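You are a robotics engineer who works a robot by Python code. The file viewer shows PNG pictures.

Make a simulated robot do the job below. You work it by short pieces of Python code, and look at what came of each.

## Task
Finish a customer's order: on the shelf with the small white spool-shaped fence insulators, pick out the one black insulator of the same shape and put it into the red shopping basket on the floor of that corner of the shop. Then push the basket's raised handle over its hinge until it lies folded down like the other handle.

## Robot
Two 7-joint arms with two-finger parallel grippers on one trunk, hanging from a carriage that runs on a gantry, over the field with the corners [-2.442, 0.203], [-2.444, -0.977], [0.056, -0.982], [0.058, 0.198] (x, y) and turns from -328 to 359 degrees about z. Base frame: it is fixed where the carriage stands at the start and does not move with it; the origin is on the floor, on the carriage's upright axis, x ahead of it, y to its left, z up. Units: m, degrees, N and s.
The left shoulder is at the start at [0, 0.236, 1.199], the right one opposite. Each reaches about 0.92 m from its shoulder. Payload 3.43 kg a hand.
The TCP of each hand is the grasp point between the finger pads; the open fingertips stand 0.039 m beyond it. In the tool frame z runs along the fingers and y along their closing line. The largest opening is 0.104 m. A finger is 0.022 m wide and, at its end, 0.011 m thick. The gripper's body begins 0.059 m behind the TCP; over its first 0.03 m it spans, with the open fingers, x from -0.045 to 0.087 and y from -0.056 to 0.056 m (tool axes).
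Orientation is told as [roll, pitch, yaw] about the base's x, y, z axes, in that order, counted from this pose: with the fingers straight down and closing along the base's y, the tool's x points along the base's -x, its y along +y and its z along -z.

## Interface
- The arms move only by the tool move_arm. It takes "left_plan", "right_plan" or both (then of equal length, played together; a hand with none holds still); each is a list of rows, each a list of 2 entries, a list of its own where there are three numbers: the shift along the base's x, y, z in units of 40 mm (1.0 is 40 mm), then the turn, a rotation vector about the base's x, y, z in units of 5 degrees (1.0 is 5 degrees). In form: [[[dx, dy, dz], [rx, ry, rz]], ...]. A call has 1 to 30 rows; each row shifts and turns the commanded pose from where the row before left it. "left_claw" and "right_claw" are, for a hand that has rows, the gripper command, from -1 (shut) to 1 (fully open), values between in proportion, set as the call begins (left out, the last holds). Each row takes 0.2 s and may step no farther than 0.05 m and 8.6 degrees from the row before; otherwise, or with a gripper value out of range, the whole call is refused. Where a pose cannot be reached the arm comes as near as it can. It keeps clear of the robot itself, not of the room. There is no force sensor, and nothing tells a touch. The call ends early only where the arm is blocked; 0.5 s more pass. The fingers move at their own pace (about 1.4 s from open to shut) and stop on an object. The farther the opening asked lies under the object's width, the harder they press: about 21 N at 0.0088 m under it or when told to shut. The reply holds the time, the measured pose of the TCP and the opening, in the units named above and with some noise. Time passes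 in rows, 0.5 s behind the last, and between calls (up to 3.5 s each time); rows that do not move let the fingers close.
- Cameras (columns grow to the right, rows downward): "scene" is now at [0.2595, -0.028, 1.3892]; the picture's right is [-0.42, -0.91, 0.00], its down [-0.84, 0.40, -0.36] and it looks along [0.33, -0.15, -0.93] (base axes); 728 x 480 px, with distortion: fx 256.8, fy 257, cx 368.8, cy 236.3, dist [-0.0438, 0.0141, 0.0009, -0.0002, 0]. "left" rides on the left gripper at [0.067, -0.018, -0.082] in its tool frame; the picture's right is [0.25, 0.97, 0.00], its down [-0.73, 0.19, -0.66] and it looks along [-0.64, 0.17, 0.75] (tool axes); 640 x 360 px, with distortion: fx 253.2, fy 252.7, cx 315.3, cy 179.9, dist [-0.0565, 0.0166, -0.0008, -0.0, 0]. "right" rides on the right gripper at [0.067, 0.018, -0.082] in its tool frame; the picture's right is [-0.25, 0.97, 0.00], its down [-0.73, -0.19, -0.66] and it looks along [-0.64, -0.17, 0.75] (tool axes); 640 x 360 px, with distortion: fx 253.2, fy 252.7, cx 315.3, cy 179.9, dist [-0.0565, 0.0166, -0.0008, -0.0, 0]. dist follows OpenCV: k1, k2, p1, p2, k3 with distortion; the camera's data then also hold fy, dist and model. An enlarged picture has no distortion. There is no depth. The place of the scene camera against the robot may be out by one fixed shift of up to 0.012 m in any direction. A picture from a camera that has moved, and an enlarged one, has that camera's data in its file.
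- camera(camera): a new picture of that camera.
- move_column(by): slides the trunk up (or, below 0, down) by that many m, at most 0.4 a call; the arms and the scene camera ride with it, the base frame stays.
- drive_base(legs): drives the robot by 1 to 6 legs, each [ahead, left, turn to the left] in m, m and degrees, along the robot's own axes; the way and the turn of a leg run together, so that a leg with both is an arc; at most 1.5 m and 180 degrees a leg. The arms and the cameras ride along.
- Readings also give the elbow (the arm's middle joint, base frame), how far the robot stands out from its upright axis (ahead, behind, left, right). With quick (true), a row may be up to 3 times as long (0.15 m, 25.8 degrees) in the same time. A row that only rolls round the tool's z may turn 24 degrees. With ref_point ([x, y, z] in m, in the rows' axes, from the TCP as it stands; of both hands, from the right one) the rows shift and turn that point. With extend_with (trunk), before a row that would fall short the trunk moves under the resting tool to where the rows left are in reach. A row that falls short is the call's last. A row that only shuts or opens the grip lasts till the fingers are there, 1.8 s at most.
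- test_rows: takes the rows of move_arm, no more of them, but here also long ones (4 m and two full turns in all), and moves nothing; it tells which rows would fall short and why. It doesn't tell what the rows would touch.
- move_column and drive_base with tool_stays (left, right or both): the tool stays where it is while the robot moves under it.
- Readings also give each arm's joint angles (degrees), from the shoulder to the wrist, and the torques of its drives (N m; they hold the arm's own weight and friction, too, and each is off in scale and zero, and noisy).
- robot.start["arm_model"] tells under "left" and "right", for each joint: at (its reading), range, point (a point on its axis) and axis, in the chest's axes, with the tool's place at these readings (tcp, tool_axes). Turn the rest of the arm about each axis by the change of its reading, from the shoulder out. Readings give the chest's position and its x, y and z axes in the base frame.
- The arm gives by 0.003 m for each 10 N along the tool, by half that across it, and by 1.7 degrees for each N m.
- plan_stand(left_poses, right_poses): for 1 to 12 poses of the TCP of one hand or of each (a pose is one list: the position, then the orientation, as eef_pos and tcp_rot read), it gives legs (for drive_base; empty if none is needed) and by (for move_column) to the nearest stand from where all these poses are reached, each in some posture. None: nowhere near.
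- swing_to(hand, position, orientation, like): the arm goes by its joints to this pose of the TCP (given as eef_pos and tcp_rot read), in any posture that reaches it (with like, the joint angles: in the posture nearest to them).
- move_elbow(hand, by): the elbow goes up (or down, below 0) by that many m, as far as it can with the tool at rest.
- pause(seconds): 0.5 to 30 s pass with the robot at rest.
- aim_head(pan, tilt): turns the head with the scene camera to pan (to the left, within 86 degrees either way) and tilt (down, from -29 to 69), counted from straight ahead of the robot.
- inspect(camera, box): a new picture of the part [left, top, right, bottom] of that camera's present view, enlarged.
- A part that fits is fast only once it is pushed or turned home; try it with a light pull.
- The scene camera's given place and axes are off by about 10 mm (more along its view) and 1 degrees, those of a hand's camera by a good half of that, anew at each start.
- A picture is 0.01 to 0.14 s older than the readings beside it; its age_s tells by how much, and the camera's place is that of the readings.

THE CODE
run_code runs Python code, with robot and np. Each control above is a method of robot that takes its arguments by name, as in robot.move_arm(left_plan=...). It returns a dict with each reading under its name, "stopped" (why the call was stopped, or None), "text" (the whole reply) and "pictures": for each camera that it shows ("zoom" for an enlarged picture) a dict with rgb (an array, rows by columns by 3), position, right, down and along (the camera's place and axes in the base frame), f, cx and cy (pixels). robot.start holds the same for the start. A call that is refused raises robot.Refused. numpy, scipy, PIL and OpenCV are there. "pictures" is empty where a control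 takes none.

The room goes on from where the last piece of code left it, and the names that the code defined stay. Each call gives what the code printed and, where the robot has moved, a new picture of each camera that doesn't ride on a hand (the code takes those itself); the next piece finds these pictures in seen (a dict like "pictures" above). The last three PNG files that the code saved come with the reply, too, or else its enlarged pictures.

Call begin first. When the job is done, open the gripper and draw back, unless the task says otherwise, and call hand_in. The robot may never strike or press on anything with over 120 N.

Request:
begin()

```text
The code runs in /workdir/runs/start0.
time: 0.0
left_eef_pos: [0.6212, 0.395, 0.9173]
left_tcp_rot: [0.0, 0.0, 0.1]
left_gripper_width: 0.1042
left_joint angles: [14.3, 53.7, -4.2, 62.3, 121.3, 146.1, 107.0]
left_joint torques: [0.11, 22.28, 14.9, 10.36, -0.21, 0.0, -0.17]
left_elbow: [0.2699, 0.3058, 1.0277]
right_eef_pos: [0.3485, -0.4968, 0.9479]
right_tcp_rot: [0.0, 0.0, -0.1]
right_gripper_width: 0.1039
right_joint angles: [36.8, -27.8, 91.4, 54.4, 105.8, 163.9, 69.0]
right_joint torques: [-0.67, 11.39, 18.42, 10.72, 0.02, 0.18, -0.03]
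right_elbow: [0.0698, -0.2906, 1.015]
trunk travel left (down, up): [-0.213, 0.427]
robot x, y, heading: [-0.0012, 0.0011, 0.0]
stands out: [0.679, 0.148, 0.461, 0.563]
chest position: [0.0012, 0.0012, 1.1998]
chest axes: [[1.0, 0.0, 0.0], [0.0, 1.0, 0.0], [0.0, 0.0, 1.0]]
head pan, tilt: [-25.1, 68.8]
at 0 s; pictures: scene
```

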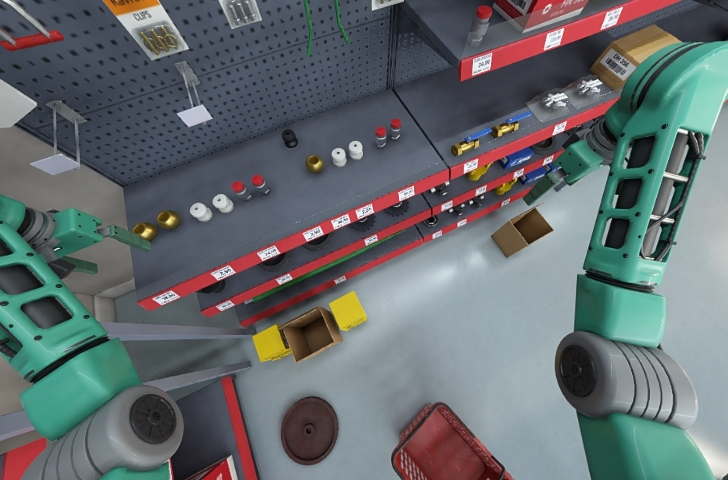

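```python
import json
from PIL import Image
print({k:(v if k not in('pictures','text') else None) for k,v in robot.start.items()})
print({k:v for k,v in robot.start['pictures']['scene'].items() if k!='rgb'})
r=robot.inspect(camera='scene',box=[230,100,410,220]); Image.fromarray(r['pictures']['zoom']['rgb']).save('a.png')
print({k:v for k,v in r['pictures']['zoom'].items() if k!='rgb'})
r=robot.camera(camera='left'); Image.fromarray(r['pictures']['left']['rgb']).save('b.png')
r=robot.camera(camera='right'); Image.fromarray(r['pictures']['right']['rgb']).save('c.png')
print(r['text'])
```

```text
{'stopped': None, 'text': None, 'time': 0.0, 'left_eef_pos': [0.6212, 0.395, 0.9173], 'left_tcp_rot': [0.0, 0.0, 0.1], 'left_gripper_width': 0.1042, 'left_joint angles': [14.3, 53.7, -4.2, 62.3, 121.3, 146.1, 107.0], 'left_joint torques': [0.11, 22.28, 14.9, 10.36, -0.21, 0.0, -0.17], 'left_elbow': [0.2699, 0.3058, 1.0277], 'right_eef_pos': [0.3485, -0.4968, 0.9479], 'right_tcp_rot': [0.0, 0.0, -0.1], 'right_gripper_width': 0.1039, 'right_joint angles': [36.8, -27.8, 91.4, 54.4, 105.8, 163.9, 69.0], 'right_joint torques': [-0.67, 11.39, 18.42, 10.72, 0.02, 0.18, -0.03], 'right_elbow': [0.0698, -0.2906, 1.015], 'trunk travel left (down, up)': [-0.213, 0.427], 'robot x, y, heading': [-0.0012, 0.0011, 0.0], 'stands out': [0.679, 0.148, 0.461, 0.563], 'chest position': [0.0012, 0.0012, 1.1998], 'chest axes': [[1.0, 0.0, 0.0], [0.0, 1.0, 0.0], [0.0, 0.0, 1.0]], 'head pan, tilt': [-25.1, 68.8], 'pictures': None, 'arm_model': {'left': {'at': [14.32, 53.67, -4.15, 62.35, 121.33, 146.14, 107.0], 'range': [[-107.0, 107.0], [-66.0, 124.0], [-26.0, 95.0], [2.0, 147.0], [-164.0, 164.0], [-164.0, 164.0], [-172.0, 172.0]], 'point': [[0.0, 0.2359, 0.1028], [0.0, 0.2359, 0.0], [0.1262, 0.2681, -0.0958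], [0.269, 0.3046, -0.1722], [0.3909, 0.3357, -0.1621], [0.6212, 0.3945, -0.0667], [0.6212, 0.3945, -0.1367]], 'axis': [[0.0, 0.0, 1.0], [0.2474, -0.9689, 0.0], [0.2474, -0.9689, 0.0], [0.2474, -0.9689, 0.0], [-0.8992, -0.2296, -0.3725], [-0.8281, 0.2532, 0.5001], [0.0, 0.0, 1.0]], 'slides': [False, False, False, False, False, False, False], 'tcp': [0.6212, 0.3945, -0.2812], 'tool_axes': [[-1.0, 0.0, 0.0], [0.0, 1.0, 0.0], [0.0, 0.0, -1.0]]}, 'right': {'at': [36.82, -27.77, 91.39, 54.43, 105.84, 163.87, 69.03], 'range': [[-107.0, 107.0], [-66.0, 124.0], [-26.0, 95.0], [2.0, 147.0], [-164.0, 164.0], [-164.0, 164.0], [-172.0, 172.0]], 'point': [[0.0, -0.2359, 0.1028], [0.0, -0.2359, 0.0], [-0.0603, -0.1908, -0.1431], [0.069, -0.2876, -0.1813], [0.1683, -0.3619, -0.1577], [0.3492, -0.4973, -0.0373], [0.3492, -0.4973, -0.1073]], 'axis': [[0.0, 0.0, -1.0], [-0.5992, -0.8006, 0.0], [-0.5992, -0.8006, 0.0], [-0.5992, -0.8006, 0.0], [0.7065, -0.5288, 0.4703], [0.8086, -0.3101, -0.4999], [0.0003, 0.0001, -1.0]], 'slides': [False, False, False, False, False, False, False], 'tcp': [0.3493, -0.4973, -0.2518], 'tool_axes': [[-1.0, 0.0003, -0.0003], [0.0003, 1.0, 0.0001], [0.0003, 0.0001, -1.0]]}}}
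{'position': array([ 0.2595, -0.028 ,  1.3892]), 'right': array([-0.425 , -0.9052,  0.    ]), 'down': array([-0.8437,  0.3961, -0.3624]), 'along': array([ 0.328, -0.154, -0.932]), 'f': 256.8, 'cx': 368.8, 'cy': 236.3, 'fy': 257.0, 'dist': array([-0.0438,  0.0141,  0.0009, -0.0002,  0.    ]), 'model': 'radial', 'age_s': 0.039}
{'position': array([ 0.2595, -0.028 ,  1.3892]), 'right': array([-0.425 , -0.9052,  0.    ]), 'down': array([-0.8437,  0.3961, -0.3624]), 'along': array([ 0.328, -0.154, -0.932]), 'f': 999.2, 'cx': 558.6, 'cy': 542.3, 'age_s': 0.039}
taken
at 0 s; pictures: a.png, b.png, c.png
```

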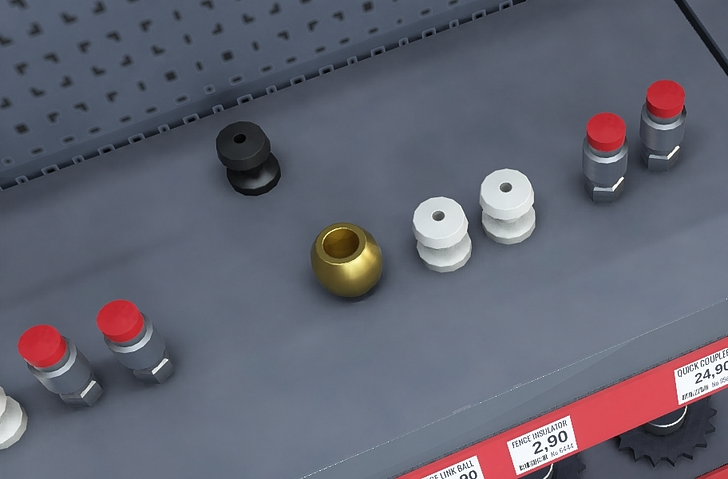

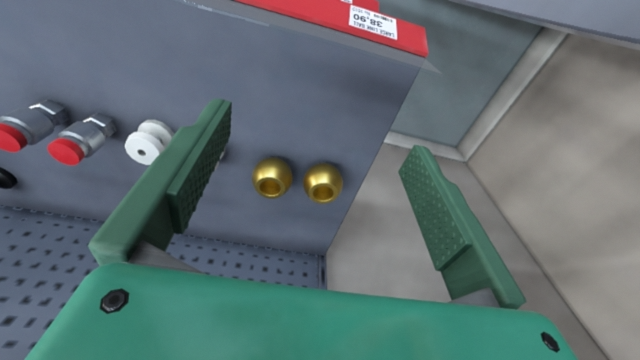

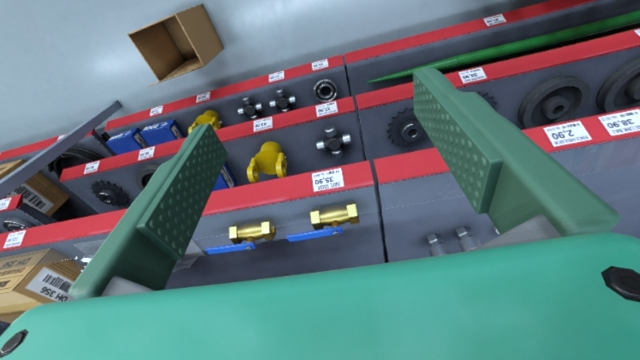

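```python
import cv2
from scipy.spatial.transform import Rotation as Rot
def ray(p,u,v):
    fy=p.get('fy',p['f'])
    if 'dist' in p and p['dist'] is not None:
        K=np.array([[p['f'],0,p['cx']],[0,fy,p['cy']],[0,0,1.]])
        x,y=cv2.undistortPointsIter(np.array([[[u,v]]],float),K,np.array(p['dist'],float),None,None,(3,100,1e-9))[0,0]
    else:
        x,y=(u-p['cx'])/p['f'],(v-p['cy'])/fy
    d=np.array(p['along'])+x*np.array(p['right'])+y*np.array(p['down'])
    return np.array(p['position'],float),d/np.linalg.norm(d)
def onz(p,u,v,z):
    o,d=ray(p,u,v); return o+d*(z-o[2])/d[2]
def proj(p,X):
    X=np.atleast_2d(np.array(X,float))-p['position']
    c=np.stack([X@p['right'],X@p['down'],X@p['along']],1)
    fy=p.get('fy',p['f'])
    K=np.array([[p['f'],0,p['cx']],[0,fy,p['cy']],[0,0,1.]])
    d=np.array(p['dist'],float) if 'dist' in p else np.zeros(5)
    return cv2.projectPoints(c,np.zeros(3),np.zeros(3),K,d)[0][:,0]
def tri(obs):
    A=np.zeros((3,3));b=np.zeros(3);R=[]
    for p,u,v in obs:
        o,d=ray(p,u,v);M=np.eye(3)-np.outer(d,d);A+=M;b+=M@o;R.append((o,M))
    X=np.linalg.solve(A,b)
    return X,[float(np.linalg.norm(M@(X-o))) for o,M in R]
def save(p,n,s=1):
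    im=Image.fromarray(p['rgb'])
    if s!=1: im=im.resize((int(im.width*s),int(im.height*s)),Image.LANCZOS)
    im.save(n)
def cam(c,n=None,s=1):
    p=robot.camera(camera=c)['pictures'][c]
    if n: save(p,n,s)
    return p
def zoom(c,box,n=None):
    p=robot.inspect(camera=c,box=list(box))['pictures']['zoom']
    if n: save(p,n)
    return p
np.set_printoptions(precision=4,suppress=True)
S0=robot.start['pictures']['scene']; L0=cam('left'); R0=cam('right')
print(tri([(S0,144,231),(L0,323,183)]))
print(tri([(S0,168,219),(L0,272,177)]))
print(tri([(S0,239,187),(L0,66,151)]))
print(tri([(S0,258,180),(L0,9,137)]))
r=robot.aim_head(pan=-80,tilt=69); S1=cam('scene','a.png')
r=robot.aim_head(pan=80,tilt=69); S2=cam('scene','b.png')
r=robot.aim_head(pan=0,tilt=25); S3=cam('scene','c.png')
print(r['text'])
```

```text
(array([0.7976, 0.451 , 0.7113]), [0.0029854717082530187, 0.002985471708253031])
(array([0.7998, 0.3743, 0.7184]), [0.002326836685396119, 0.0023268366853962615])
(array([0.7749, 0.14  , 0.7686]), [0.003400873636143886, 0.0034008736361438733])
(array([0.7723, 0.0837, 0.7683]), [0.0019185124411108263, 0.0019185124411109143])
time: 6.4
left_eef_pos: [0.6212, 0.395, 0.9172]
left_tcp_rot: [0.0, 0.0, 0.1]
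left_gripper_width: 0.1042
left_joint angles: [14.3, 53.7, -4.2, 62.3, 121.3, 146.1, 107.0]
left_joint torques: [-0.08, 22.19, 14.91, 10.52, -0.24, -0.03, -0.15]
left_elbow: [0.2699, 0.3058, 1.0277]
right_eef_pos: [0.3485, -0.4968, 0.9479]
right_tcp_rot: [0.0, 0.0, -0.1]
right_gripper_width: 0.1039
right_joint angles: [36.8, -27.8, 91.4, 54.4, 105.8, 163.9, 69.0]
right_joint torques: [-0.76, 11.37, 18.53, 10.67, 0.05, 0.2, -0.06]
right_elbow: [0.0698, -0.2906, 1.015]
trunk travel left (down, up): [-0.213, 0.427]
robot x, y, heading: [-0.0012, 0.0011, 0.0]
stands out: [0.679, 0.148, 0.461, 0.563]
chest position: [0.0012, 0.0012, 1.1998]
chest axes: [[1.0, 0.0, 0.0], [0.0, 1.0, 0.0], [0.0, 0.0, 1.0]]
head pan, tilt: [0.1, 25.1]
at 6 s; pictures: scene, a.png, b.png, c.png
```

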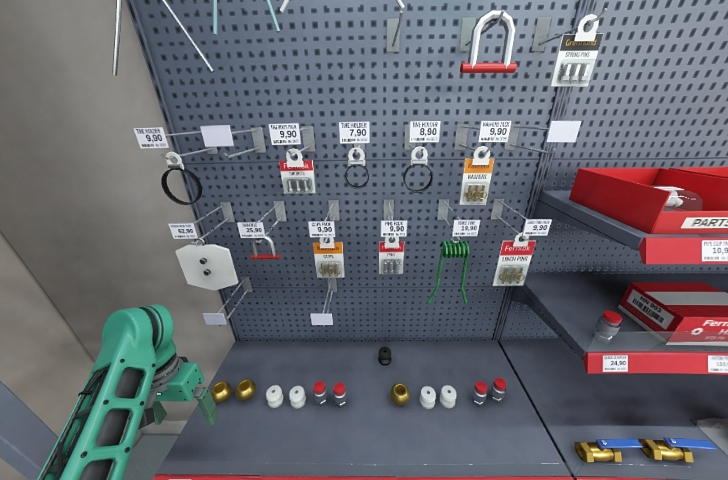

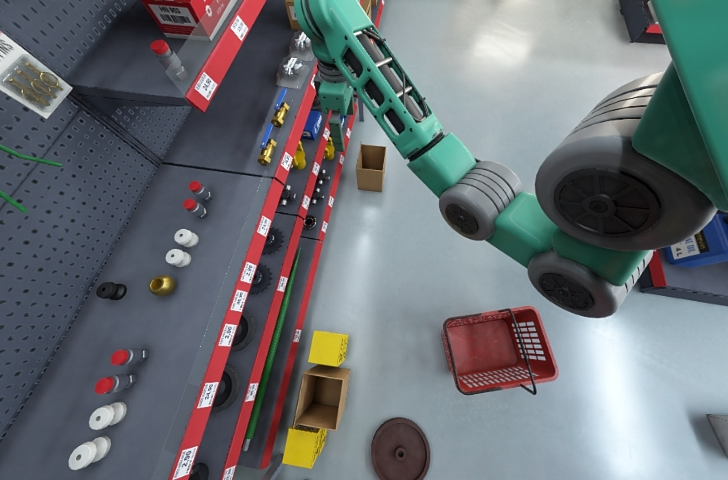

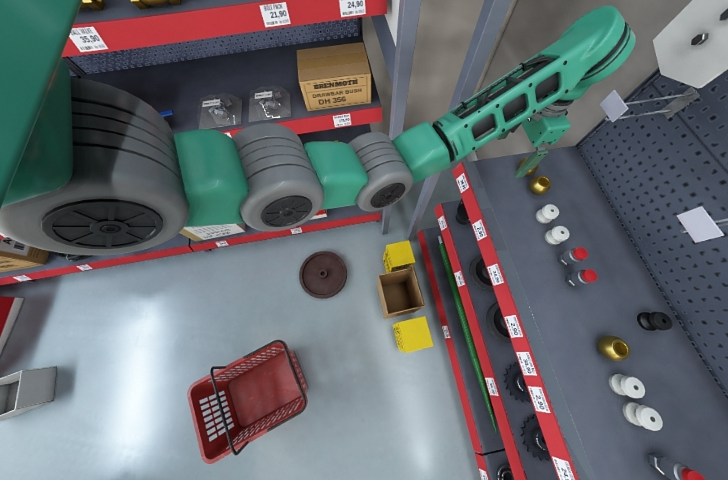

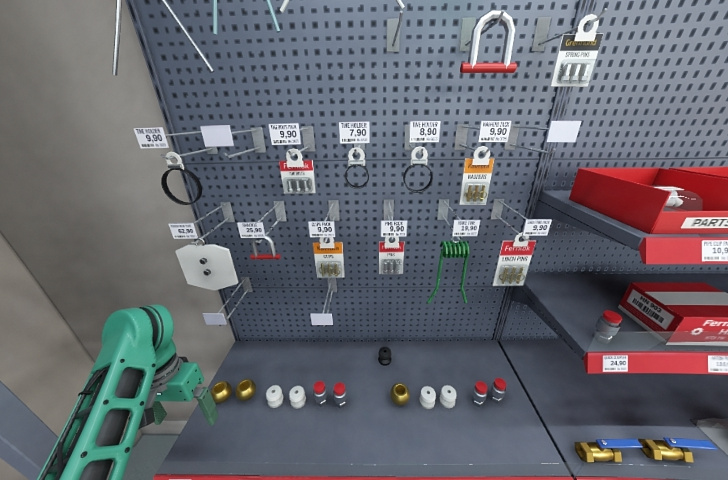

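```python
for S in (S0,S1,S2,S3): print(S['position'],S['along'])
Z3=zoom('scene',[300,290,470,420],'a.png')
print('black top',tri([(S0,288,134.5),(S1,104,290),(S2,662,321),(S3,384.5,350)]))
print('gold',tri([(S0,314,161),(S1,156,285),(S2,619,348),(S3,400,390)]))
print('tag',tri([(S0,195,116),(S2,699,223),(S3,321,319)]))
print('tag2',tri([(S0,55,164),(S2,613,105),(S3,214,319)]))
print('tine tips',tri([(S0,309,54),(S1,24,210),(S3,430,303)]),tri([(S0,349,43),(S1,60,165),(S3,466,302)]))
r=robot.aim_head(pan=-80,tilt=69); Z1=zoom('scene',[420,280,590,420],'b.png')
r=robot.aim_head(pan=80,tilt=69); Z2=zoom('scene',[160,325,340,475],'c.png')
```

```text
[ 0.2595 -0.028   1.3892] [ 0.328 -0.154 -0.932]
[ 0.2114 -0.0648  1.3892] [ 0.0626 -0.3569 -0.932 ]
[0.2114 0.0647 1.3892] [ 0.063  0.357 -0.932]
[0.3166 0.0001 1.4622] [ 0.9055  0.0008 -0.4243]
black top (array([ 1.0134, -0.0509,  0.6525]), [0.0025114269262574086, 0.012138753497436552, 0.011994859837848282, 0.009013118731403213])
gold (array([ 0.8437, -0.0918,  0.6708]), [0.0035465667795573463, 0.00838551946131557, 0.011718303072663312, 0.00786691976690817])
tag (array([0.8766, 0.1427, 0.9415]), [0.005947498546186636, 0.010445067631159898, 0.006121121009524492])
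tag2 (array([0.8782, 0.4579, 0.9373]), [0.006368632736143012, 0.013082322952240325, 0.008220935565059614])
tine tips (array([ 0.908 , -0.1719,  0.9674]), [0.005090195702574164, 0.008134324663855415, 0.00667411356323225]) (array([ 0.9267, -0.2862,  0.9542]), [0.0038452369944019966, 0.008351474042071386, 0.0069969908053395605])
at 11 s; pictures: scene, a.png, b.png, c.png
```

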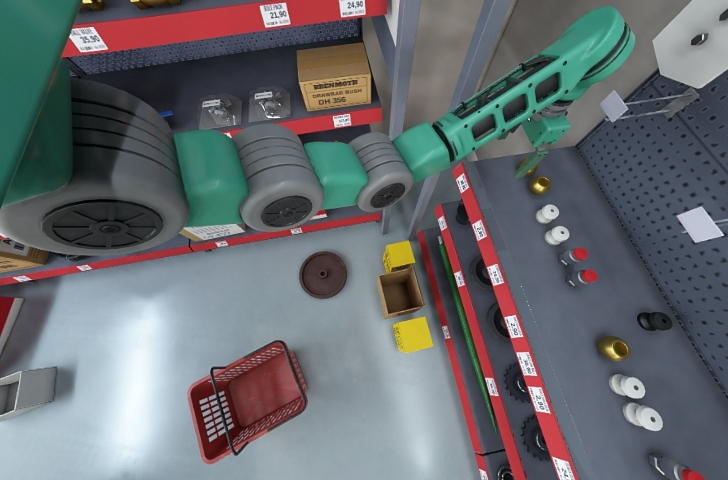

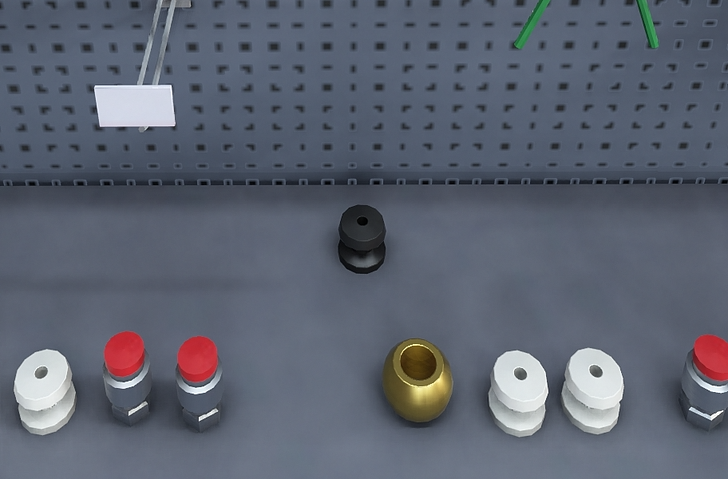

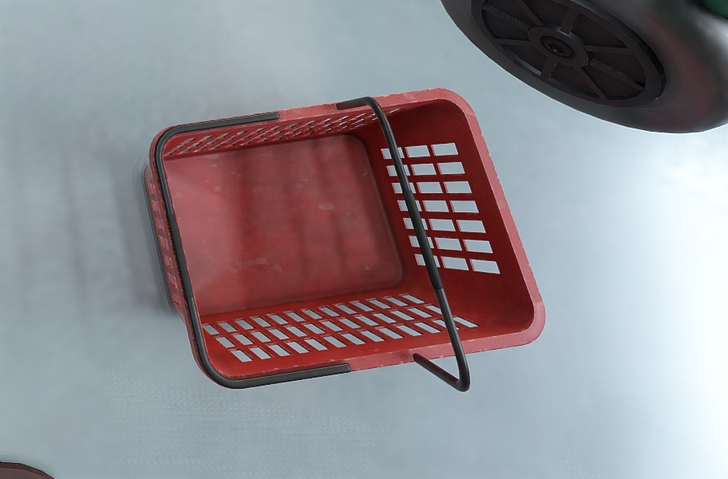

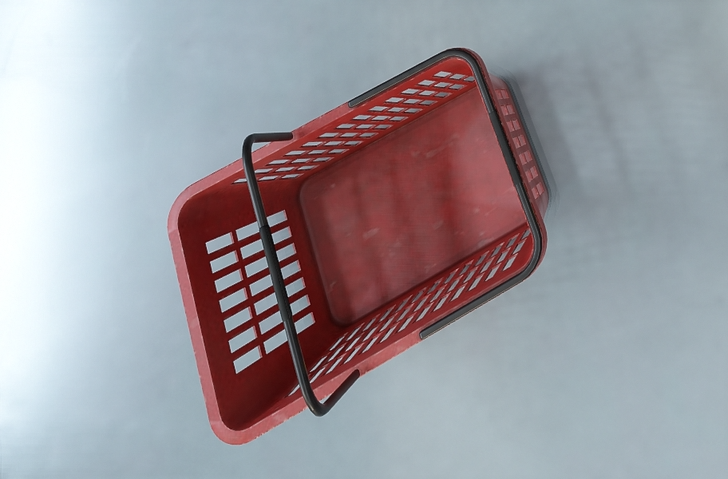

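```python
R00=np.diag([-1.,1,-1])
ST={'r':None}
def upd(r):
    ST['r']=r
    if r.get('stopped'): print('STOPPED:',r['stopped'])
    return r
def Rm(rpy): return Rot.from_euler('xyz',rpy,degrees=True).as_matrix()@R00
def rpy(R): return Rot.from_matrix(R@R00).as_euler('xyz',degrees=True)
def pose(h):
    r=ST['r']; return np.array(r[h+'_eef_pos']),Rm(r[h+'_tcp_rot'])
def rows_to(h,wps,step=0.03,astep=6,start=None):
    p,R=start if start is not None else pose(h); rows=[]
    for q,Q in wps:
        q=p if q is None else np.array(q,float)
        Q=R if Q is None else (Q if np.ndim(Q)==2 else Rm(Q))
        rv=Rot.from_matrix(Q@R.T).as_rotvec(degrees=True)
        n=int(max(1,np.ceil(np.linalg.norm(q-p)/step),np.ceil(np.linalg.norm(rv)/astep)))
        rows+=[[((q-p)/n/0.04).tolist(),(rv/n/5).tolist()]]*n
        p,R=q,Q
    return rows
def show(h=None):
    r=ST['r']
    for k in ([h] if h else ['left','right']):
        print(k,r[k+'_eef_pos'],r[k+'_tcp_rot'],'w',r[k+'_gripper_width'],'q',r[k+'_joint angles'],'elb',r[k+'_elbow'],'tq',r[k+'_joint torques'])
    print('base',r['robot x, y, heading'],'chest',r['chest position'],'trunk',r['trunk travel left (down, up)'],'out',r['stands out'],'t',r['time'])
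def go(h,wps,step=0.03,astep=6,claw=None,**kw):
    rows=rows_to(h,wps,step,astep)
    for i in range(0,len(rows),30):
        a={h+'_plan':rows[i:i+30]}
        if claw is not None: a[h+'_claw']=claw
        r=upd(robot.move_arm(**a,**kw))
        if r['stopped']: break
    show(h); return r
def test(h,wps,step=0.03,astep=6):
    rows=rows_to(h,wps,step,astep)
    if len(rows)>30: rows=rows_to(h,wps,1,90)
    print(robot.test_rows(**{h+'_plan':rows})['text'])
upd(robot.aim_head(pan=0,tilt=55))
for z in (0.72,0.74): print([onz(S,u,v,z) for S,u,v in [(S0,288,134.5),(S1,104,290),(S2,662,321),(S3,384.5,350)]])
test('left',[([0.58,0.15,0.93],None),([0.58,-0.05,0.93],None)])
r=go('left',[([0.58,0.15,0.93],None)]); print(r['pictures'].keys())
L1=cam('left','a.png',1.5)
```

```text
[array([ 0.9411, -0.0491,  0.72  ]), array([ 0.9246, -0.0489,  0.72  ]), array([ 0.9548, -0.0369,  0.72  ]), array([ 0.959 , -0.0546,  0.72  ])]
[array([ 0.9207, -0.0485,  0.74  ]), array([ 0.9033, -0.0494,  0.74  ]), array([ 0.9325, -0.0339,  0.74  ]), array([ 0.9417, -0.0531,  0.74  ])]
every row is in reach
left [0.579, 0.1502, 0.9299] [0.1, 0.0, 0.1] w 0.1042 q [-8.5, 30.9, 24.4, 63.0, 104.8, 164.9, 113.3] elb [0.2342, 0.2007, 1.0015] tq [0.67, 19.66, 14.6, 9.61, -0.14, -0.02, -0.18]
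base [-0.0012, 0.0011, 0.0] chest [0.0012, 0.0014, 1.1998] trunk [-0.213, 0.427] out [0.641, 0.148, 0.317, 0.563] t 15.4
dict_keys([])
at 15 s; pictures: scene, a.png
```

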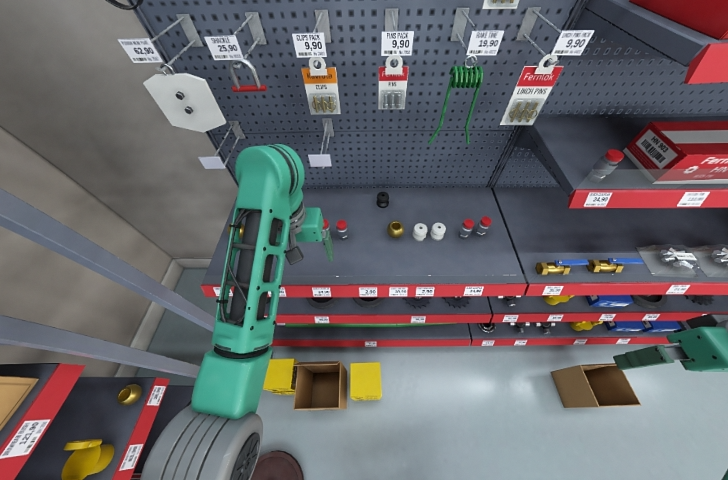

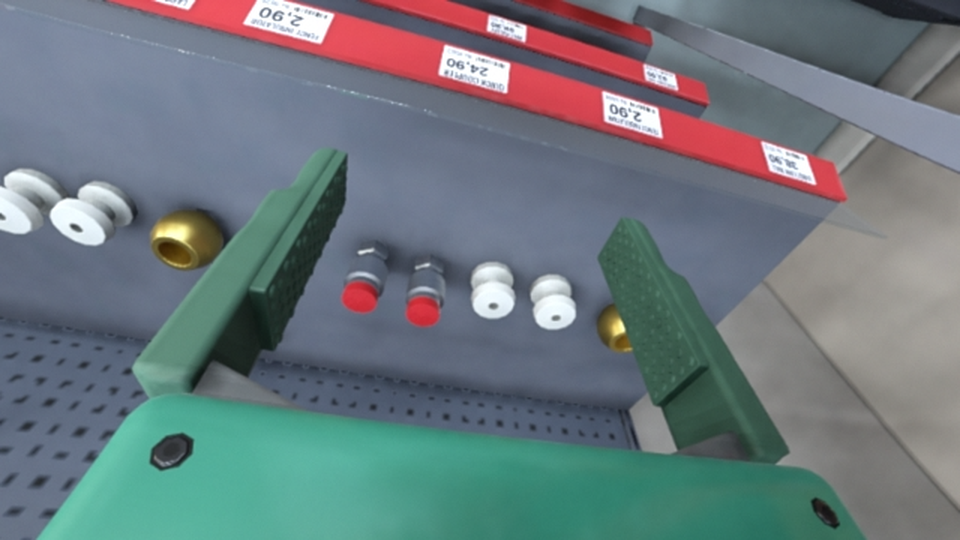

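```python
print(tri([(L0,141,153),(L1,493/1.5,306/1.5)]))
print(tri([(L0,66,151),(L1,423/1.5,311/1.5)]))
print(tri([(L0,9,137),(L1,360/1.5,297/1.5)]))
print('back corner',tri([(L0,324,255),(L1,628/1.5,410/1.5)]))
print('front corner',tri([(L0,428,57),(L1,846/1.5,200/1.5)]))
print(onz(S1,645,290,0),onz(S1,640,40,0),onz(S1,710,420,0))
upd(robot.aim_head(pan=-86,tilt=35)); S4=cam('scene','a.png')
upd(robot.aim_head(pan=86,tilt=35)); S5=cam('scene','b.png')
upd(robot.aim_head(pan=0,tilt=50))
```

```text
(array([0.7679, 0.2189, 0.7604]), [5.379372573127176e-05, 5.379372573125662e-05])
(array([0.7664, 0.1524, 0.7831]), [0.0005606313636868413, 0.0005606313636866848])
(array([0.7652, 0.0961, 0.7801]), [0.0010925627690658777, 0.0010925627690658267])
back corner (array([0.9808, 0.5041, 0.7201]), [0.0006246547805767713, 0.0006246547805765544])
front corner (array([0.5943, 0.5089, 0.7192]), [0.0015837279859406055, 0.001583727985940663])
[-1.2576 -0.5488  0.    ] [-1.7021 -2.8107  0.    ] [-1.409   0.0256  0.    ]
at 22 s; pictures: scene, a.png, b.png
```

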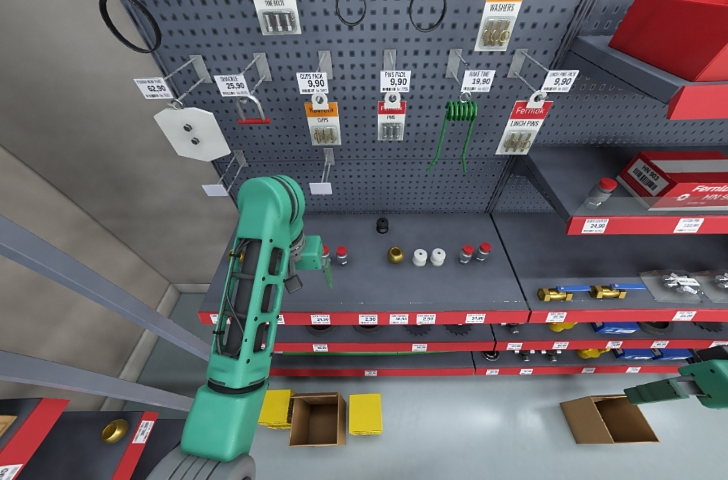

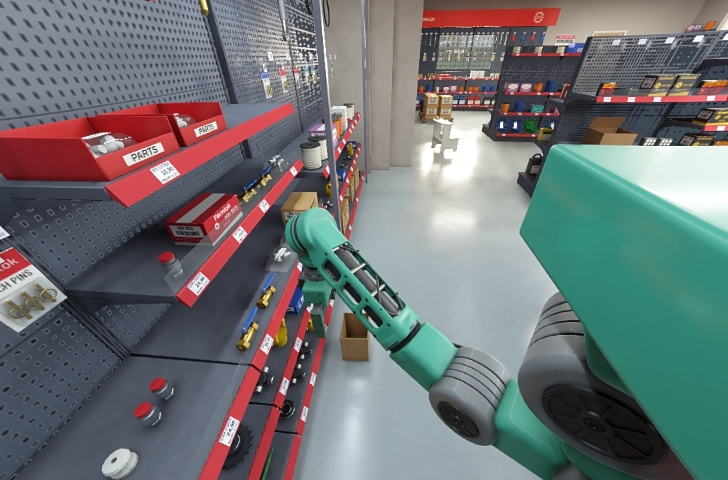

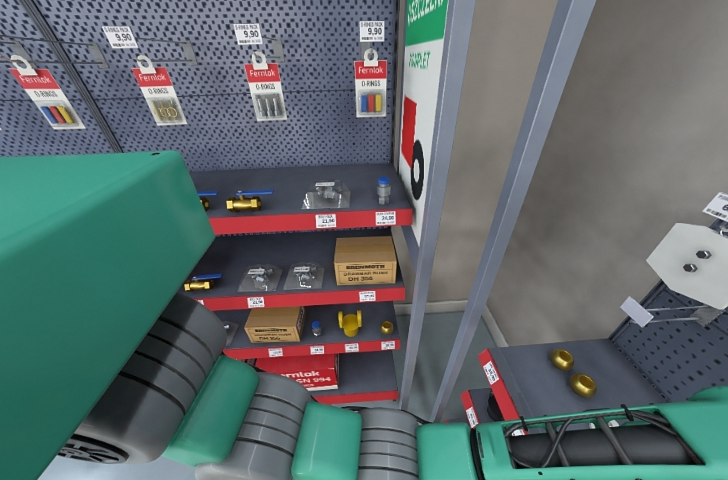

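```python
AM=robot.start['arm_model']
def fk(h,q):
    m=AM[h];T=np.eye(4);pts=[]
    for i in range(7):
        p=np.array(m['point'][i]);a=np.array(m['axis'][i]);a=a/np.linalg.norm(a)
        pts.append(T[:3,:3]@p+T[:3,3])
        R=Rot.from_rotvec(a*np.radians(q[i]-m['at'][i])).as_matrix()
        A=np.eye(4);A[:3,:3]=R;A[:3,3]=p-R@p;T=T@A
    return T[:3,:3]@np.array(m['tcp'])+T[:3,3],T[:3,:3]@np.array(m['tool_axes']).T,np.array(pts)
def chest():
    r=ST['r'];return np.array(r['chest position']),np.array(r['chest axes']).T
def fkw(h,q,ch=None):
    c,C=ch if ch is not None else chest();p,R,pts=fk(h,q);return C@p+c,C@R,pts@C.T+c
from scipy.optimize import least_squares
def ik(h,p,R,q0,ch=None,w=0.002):
    rg=np.array(AM[h]['range'],float);q0=np.clip(np.array(q0,float),rg[:,0]+3.1,rg[:,1]-3.1)
    def f(q):
        a,A,_=fkw(h,q,ch);return np.r_[(a-p)*100,Rot.from_matrix(A@R.T).as_rotvec()*30,w*(q-q0)]
    s=least_squares(f,q0,bounds=(rg[:,0]+3,rg[:,1]-3));return s.x,np.linalg.norm(s.fun[:6])
print(fkw('left',ST['r']['left_joint angles'])[0])
S6=cam('scene')
r=upd(robot.drive_base(legs=[[0.0,-0.14,0],[0,0,-40]],tool_stays='left')); show()
upd(robot.aim_head(pan=45,tilt=45)); S7=cam('scene','a.png',1.5); save(S6,'b.png',1.5)
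```

```text
[0.5817 0.1516 0.9309]
left [0.583, 0.1439, 0.9298] [0.0, 0.1, -0.8] w 0.1042 q [54.2, -23.8, 82.5, 59.5, 104.7, 165.0, 90.3] elb [0.2441, 0.0624, 1.0023] tq [0.03, 10.45, 14.76, 10.23, -0.25, 0.0, -0.18]
right [-0.0596, -0.7434, 0.9474] [-0.1, 0.0, -40.6] w 0.1039 q [36.8, -27.8, 91.4, 54.4, 105.9, 163.9, 69.0] elb [-0.1343, -0.4013, 1.0182] tq [-0.85, 11.09, 18.68, 10.4, 0.01, 0.19, -0.07]
base [0.003, -0.1419, -40.7] chest [-0.0005, -0.14, 1.2] trunk [-0.213, 0.427] out [0.409, 0.148, 0.657, 0.563] t 31.7
at 33 s; pictures: scene, a.png, b.png
```

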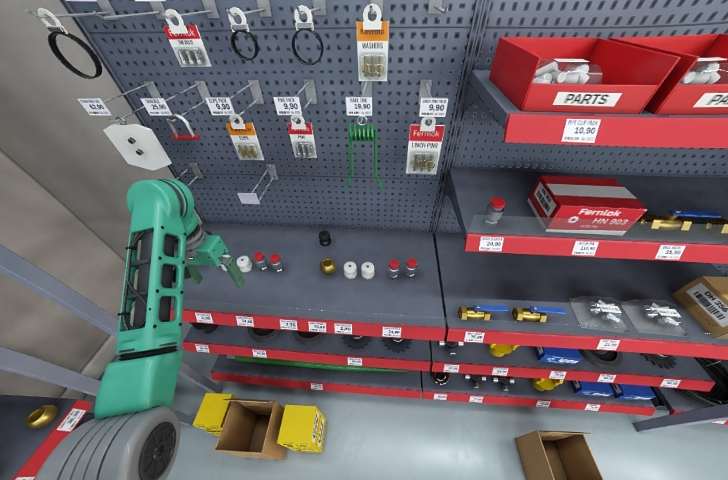

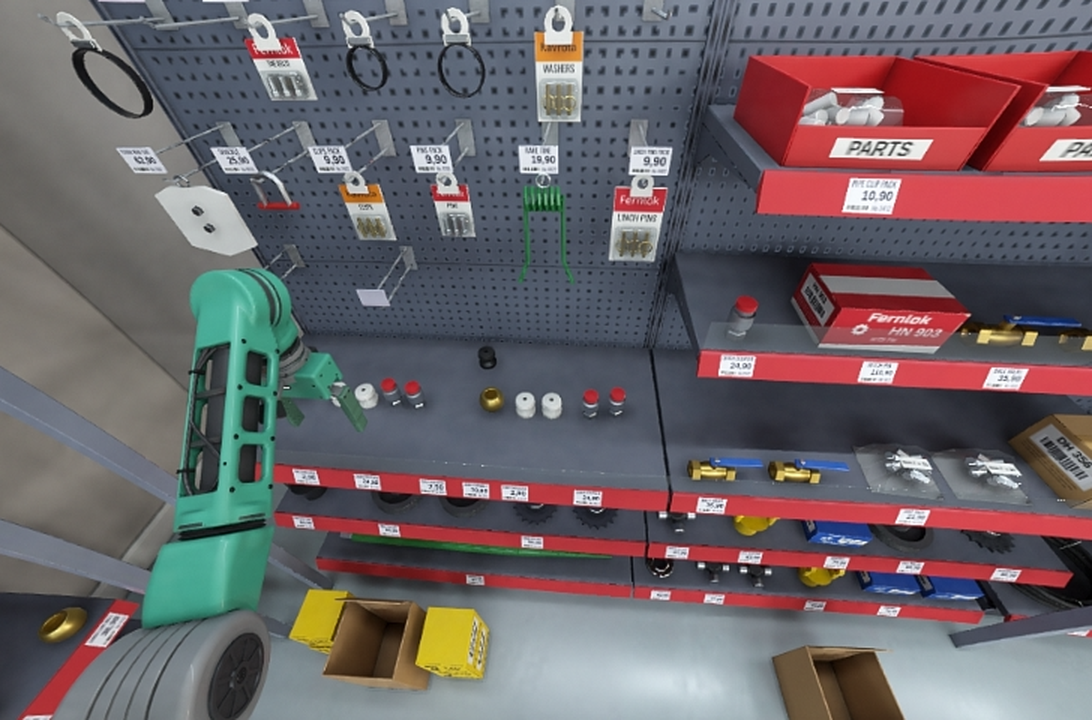

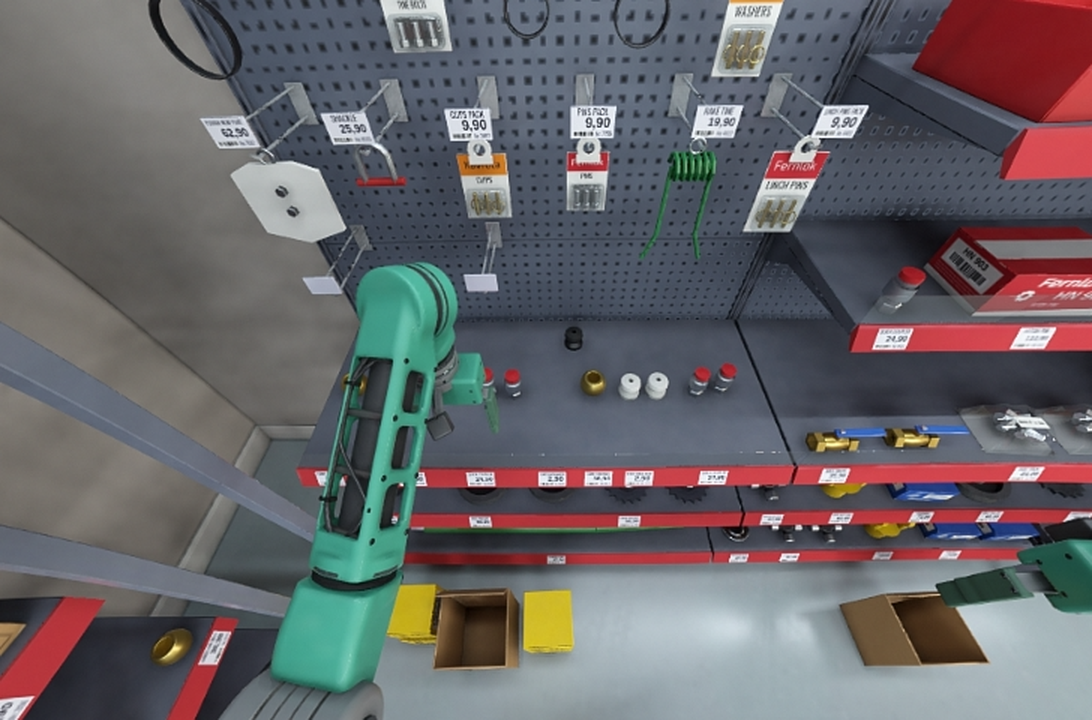

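```python
def t2(a,b): return tri([(S6,a[0]/1.5,a[1]/1.5),(S7,b[0]/1.5,b[1]/1.5)])
print('pins bottom',t2((587,211),(458,237)))
print('pins tag',t2((593,122),(432,158)))
print('clips bottom',t2((490,218),(377,239)))
print('empty tag',t2((481,283),(373,297)))
print('tine L',t2((642,258),(520,281)),t2((697,259),(573,282)))
print('black',t2((573,332),(487,351)))
print('gold',t2((593,378),(490,395)))
print('shelf2',t2((851,351),(698,376)))
c,C=chest()
for dz in (0,-0.1,-0.2):
  for tilt,flip in ((20,0),(25,0),(35,180)):
    R=Rot.from_euler('y',-tilt,degrees=True).as_matrix()@Rm([0,0,flip])
    for q0 in (ST['r']['left_joint angles'],):
        q0=np.array(q0); q0[6]-=flip
        q,e=ik('left',np.array([0.9,-0.048,0.765]),R,q0,(c+[0.04,0,dz],C))
        print(dz,tilt,flip,q.round(0),round(e,2),fkw('left',q,(c+[0.04,0,dz],C))[2][[3,4,5]].round(2).tolist())
```

```text
pins bottom (array([ 0.85  , -0.0528,  1.102 ]), [0.0011817279260083941, 0.0011817279260081693])
pins tag (array([ 0.8128, -0.0489,  1.2429]), [0.0005818153401547609, 0.0005818153401546252])
clips bottom (array([0.859 , 0.1016, 1.0868]), [0.00047162213296050626, 0.0004716221329608292])
empty tag (array([0.8173, 0.1249, 0.9874]), [0.00043927559128066076, 0.000439275591280654])
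tine L (array([ 0.8536, -0.155 ,  1.0126]), [0.00023024368654275766, 0.0002302436865427904]) (array([ 0.8585, -0.2541,  1.0099]), [0.001541666912331771, 0.001541666912331354])
black (array([ 0.9221, -0.0469,  0.7533]), [0.00029311417223477177, 0.00029311417223457835])
gold (array([ 0.7777, -0.0837,  0.7634]), [0.0010683313535885207, 0.0010683313535885634])
shelf2 (array([ 0.6736, -0.4609,  0.9729]), [0.0009536975208527248, 0.0009536975208528989])
0 20 0 [ 33.  42.  17.  28. 155.  79. 166.] 0.0 [[0.46, 0.0, 1.03], [0.57, -0.01, 0.98], [0.83, -0.05, 0.97]]
0 25 0 [ 33.  34.  23.  31. 155.  75. 168.] 0.0 [[0.44, 0.0, 1.01], [0.56, -0.01, 0.97], [0.81, -0.05, 0.96]]
0 35 180 [ 32.  23.  30.  37. 157.  64.  -7.] 0.0 [[0.4, 0.01, 0.98], [0.52, -0.01, 0.94], [0.78, -0.05, 0.94]]
-0.1 20 0 [ 33.  38.  29.  33. 148.  95. 159.] 0.0 [[0.45, 0.0, 0.94], [0.58, -0.01, 0.92], [0.83, -0.05, 0.97]]
-0.1 25 0 [ 33.  31.  33.  37. 150.  91. 161.] 0.0 [[0.44, 0.0, 0.93], [0.56, -0.01, 0.91], [0.81, -0.05, 0.96]]
-0.1 35 180 [ 32.  20.  39.  43. 152.  80. -14.] 0.0 [[0.4, 0.01, 0.9], [0.53, -0.01, 0.89], [0.78, -0.05, 0.94]]
-0.2 20 0 [ 33.  41.  34.  35. 142. 110. 152.] 0.0 [[0.46, 0.0, 0.87], [0.59, -0.02, 0.88], [0.83, -0.05, 0.97]]
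-0.2 25 0 [ 33.  35.  38.  38. 144. 105. 154.] 0.0 [[0.45, 0.0, 0.86], [0.57, -0.01, 0.87], [0.81, -0.05, 0.96]]
-0.2 35 180 [ 32.  24.  44.  45. 147.  94. -20.] 0.0 [[0.42, 0.01, 0.83], [0.54, -0.01, 0.84], [0.78, -0.05, 0.94]]
at 33 s; pictures: none, as the robot has not moved
```

```python
def Rt(tilt,yaw=180): return Rot.from_euler('y',-tilt,degrees=True).as_matrix()@Rm([0,0,yaw])
go('left',[(None,[0,0,-90]),(None,[0,0,-179.9])],astep=15)
h=np.radians(ST['r']['robot x, y, heading'][2])
upd(robot.drive_base(legs=[[0.04*np.cos(h),-0.04*np.sin(h),0]],tool_stays='left'))
upd(robot.move_column(by=-0.06,tool_stays='left')); show()
test('left',[([0.7,-0.048,0.88],Rt(35)),([0.82,-0.048,0.86],Rt(35))])
go('left',[([0.7,-0.048,0.88],Rt(35))])
L2=cam('left','a.png',1.5)
```

```text
left [0.5829, 0.1444, 0.9301] [-0.2, 0.0, -179.9] w 0.1042 q [54.2, -28.1, 94.8, 49.5, 111.9, 157.0, -81.4] elb [0.236, 0.0618, 1.0119] tq [-0.7, 9.7, 15.5, 10.0, -0.19, -0.09, -0.14]
base [0.003, -0.1419, -40.7] chest [0.0002, -0.1391, 1.1853] trunk [-0.213, 0.427] out [0.409, 0.149, 0.679, 0.563] t 35.9
left [0.5827, 0.1441, 0.9298] [-0.1, 0.0, -179.6] w 0.1042 q [55.5, -39.4, 95.5, 61.9, 106.2, 163.2, -88.1] elb [0.2422, 0.0549, 1.0008] tq [0.07, 8.45, 15.01, 10.33, -0.17, -0.09, -0.14]
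right [-0.0181, -0.7453, 0.9414] [-0.1, 0.0, -40.6] w 0.1039 q [36.8, -28.3, 94.3, 52.1, 105.4, 164.3, 68.6] elb [-0.0956, -0.4041, 1.0107] tq [-1.0, 11.49, 18.6, 10.91, 0.1, 0.16, -0.03]
base [0.0393, -0.1431, -40.6] chest [0.0395, -0.1399, 1.186] trunk [-0.198, 0.442] out [0.409, 0.149, 0.653, 0.563] t 38.5
every row is in reach
left [0.7001, -0.0477, 0.8826] [0.0, 35.0, 180.0] w 0.1042 q [27.8, -22.8, 51.1, 91.1, 140.7, 102.5, -20.8] elb [0.241, 0.0284, 0.906] tq [0.8, 9.14, 13.95, 11.15, -0.26, -0.65, -0.2]
base [0.0393, -0.1431, -40.6] chest [0.0394, -0.1407, 1.179] trunk [-0.198, 0.442] out [0.506, 0.15, 0.568, 0.563] t 40.5
at 41 s; pictures: scene, a.png
```

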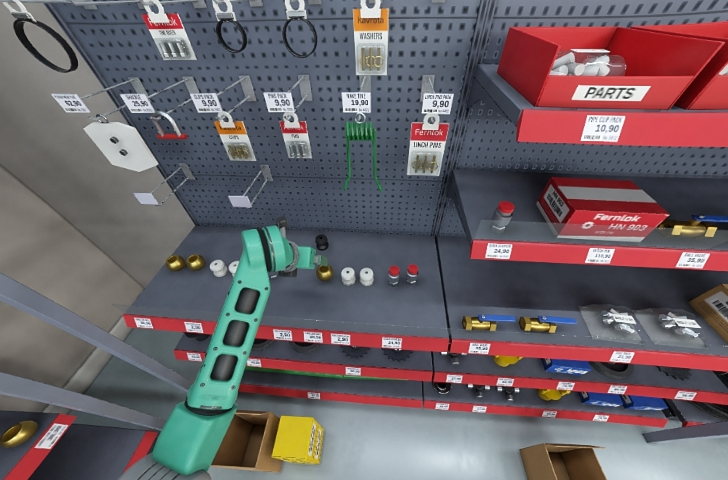

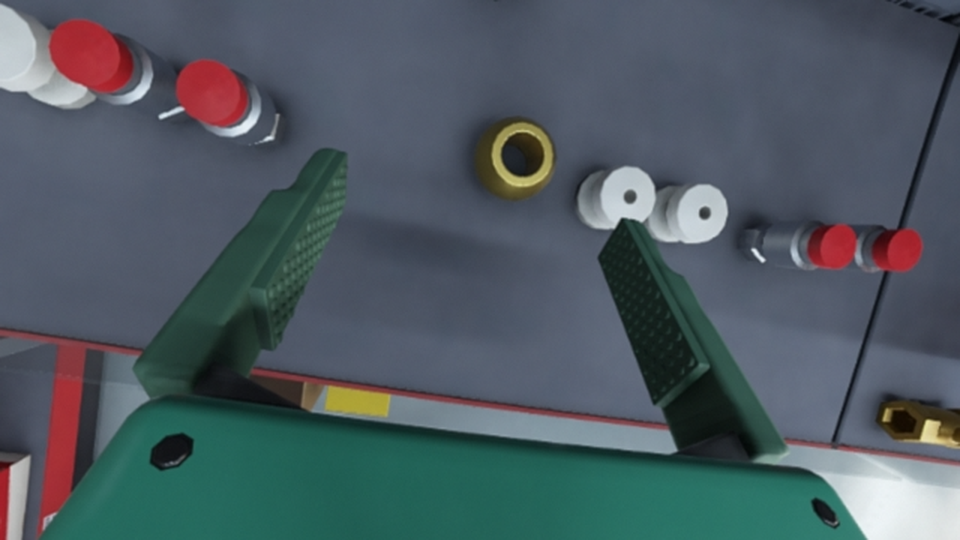

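```python
go('left',[([0.79,-0.048,0.86],Rt(35))]); L3=cam('left','a.png',1.5)
go('left',[([0.865,-0.048,0.83],Rt(35))],step=0.02); L4=cam('left','b.png',1.5)
```

```text
left [0.7917, -0.0488, 0.8583] [0.0, 34.9, 179.9] w 0.1042 q [30.2, -4.2, 44.7, 72.7, 145.6, 94.3, -18.7] elb [0.3141, 0.0167, 0.9206] tq [-0.5, 13.59, 14.93, 11.56, -0.28, -0.69, -0.13]
base [0.0393, -0.1431, -40.6] chest [0.0393, -0.1408, 1.179] trunk [-0.198, 0.442] out [0.574, 0.15, 0.626, 0.563] t 41.9
left [0.8648, -0.0487, 0.8286] [0.0, 34.9, 179.9] w 0.1042 q [31.5, 12.8, 35.7, 56.7, 150.4, 83.7, -14.9] elb [0.372, 0.0104, 0.9421] tq [0.08, 17.23, 16.08, 11.9, -0.29, -0.7, -0.13]
base [0.0393, -0.1431, -40.6] chest [0.0394, -0.1409, 1.179] trunk [-0.198, 0.442] out [0.631, 0.15, 0.674, 0.563] t 43.1
at 43 s; pictures: scene, a.png, b.png
```

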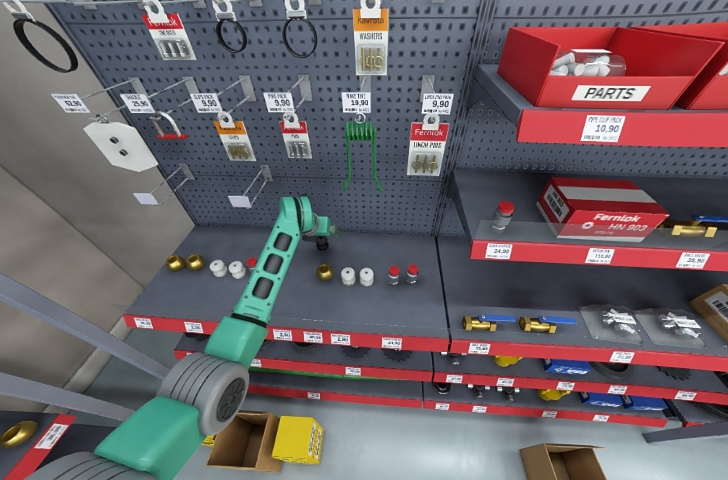

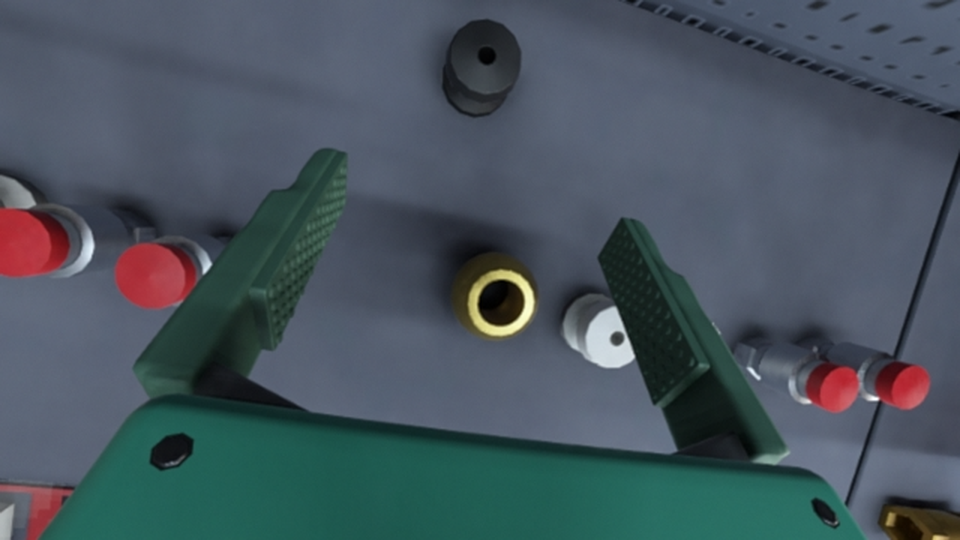

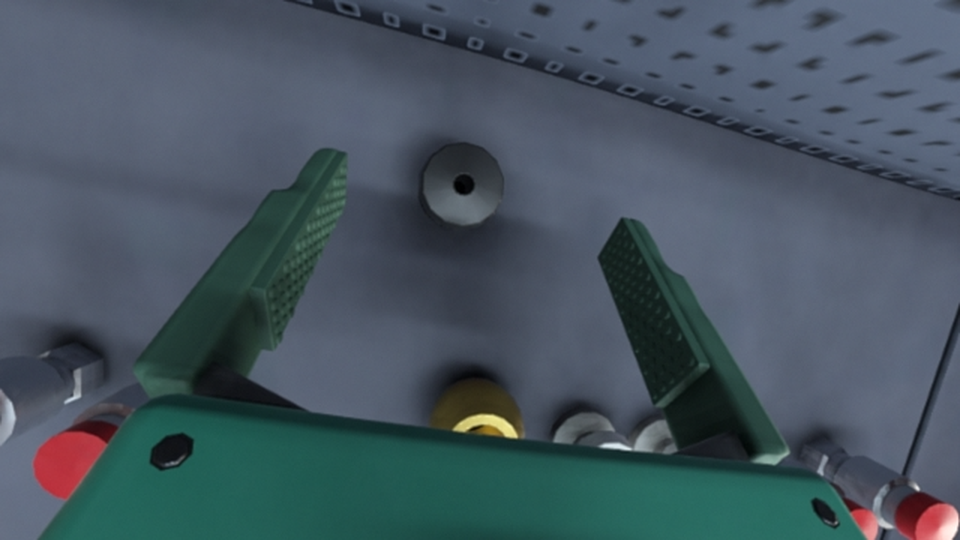

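```python
X,e=tri([(L3,486.5/1.5,56/1.5),(L4,464/1.5,184.5/1.5)]);print(X,e)
print('white',tri([(L2,630/1.5,197/1.5),(L3,617/1.5,338.5/1.5)]))
print('width',onz(L4,422/1.5,184/1.5,X[2]-0.005),onz(L4,503/1.5,184/1.5,X[2]-0.005))
print('back edge',onz(L4,480/1.5,54/1.5,0.72))
print('seam corner',tri([(L2,957/1.5,27/1.5),(L3,958/1.5,119/1.5)]))
# fingertips predicted
p,R=pose('left')
print(proj(L4,[p+R@[0.008,0.052,0.039],p+R@[-0.008,0.052,0.039],p+R@[0.008,-0.052,0.039],p+R@[-0.008,-0.052,0.039],p])*1.5)
zoom('scene',[250,170,400,290],'a.png')
```

```text
[ 0.8939 -0.0501  0.757 ] [0.0002336332553808237, 0.00023363325538079858]
white (array([ 0.7554, -0.1623,  0.757 ]), [0.0008671555167118662, 0.0008671555167118366])
width [ 0.8904 -0.0308  0.752 ] [ 0.899  -0.0689  0.752 ]
back edge [ 0.9702 -0.0476  0.72  ]
seam corner (array([ 0.9844, -0.4661,  0.7031]), [0.00035355380731965004, 0.0003535538073195639])
[[609.6779 204.4337]
 [590.8649 237.69  ]
 [324.7653 136.4545]
 [324.2618 178.7218]
 [469.773  259.0778]]
at 43 s; pictures: a.png
```

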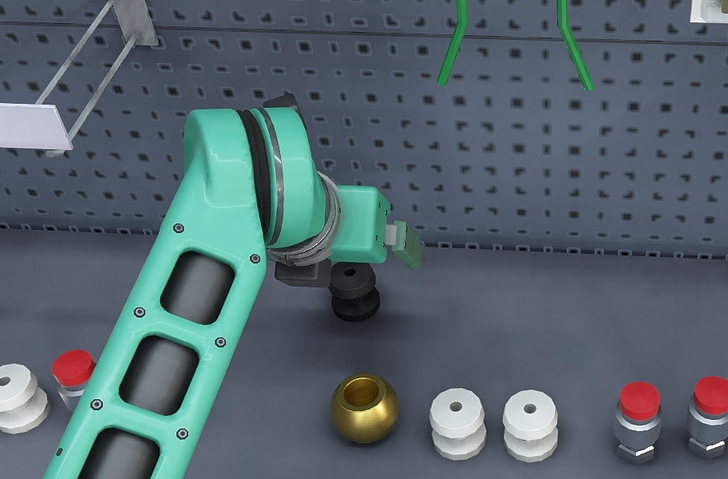

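```python
go('left',[([0.875,-0.047,0.805],Rt(28))],step=0.015,astep=3); L5=cam('left','a.png',1.5)
go('left',[([0.889,-0.047,0.768],Rt(28))],step=0.01); L6=cam('left','b.png',1.5)
zoom('scene',[260,185,380,285],'c.png')
```

```text
left [0.8722, -0.0461, 0.8063] [0.1, 28.3, -179.9] w 0.1042 q [32.1, 20.5, 32.2, 48.3, 150.4, 86.7, -16.3] elb [0.4004, 0.0077, 0.9629] tq [0.94, 19.08, 15.99, 11.66, -0.36, -0.56, -0.18]
base [0.0393, -0.1431, -40.6] chest [0.0392, -0.1409, 1.179] trunk [-0.198, 0.442] out [0.634, 0.15, 0.679, 0.563] t 44.2
left [0.8906, -0.0467, 0.7673] [-0.1, 28.1, -179.7] w 0.1042 q [32.3, 26.7, 25.6, 41.9, 153.3, 78.5, -12.9] elb [0.4162, 0.0084, 0.9656] tq [-0.54, 19.47, 16.03, 11.68, -0.23, -0.58, -0.13]
base [0.0393, -0.1431, -40.6] chest [0.0397, -0.1409, 1.179] trunk [-0.198, 0.442] out [0.647, 0.149, 0.69, 0.563] t 45.6
at 46 s; pictures: scene, a.png, b.png, c.png
```

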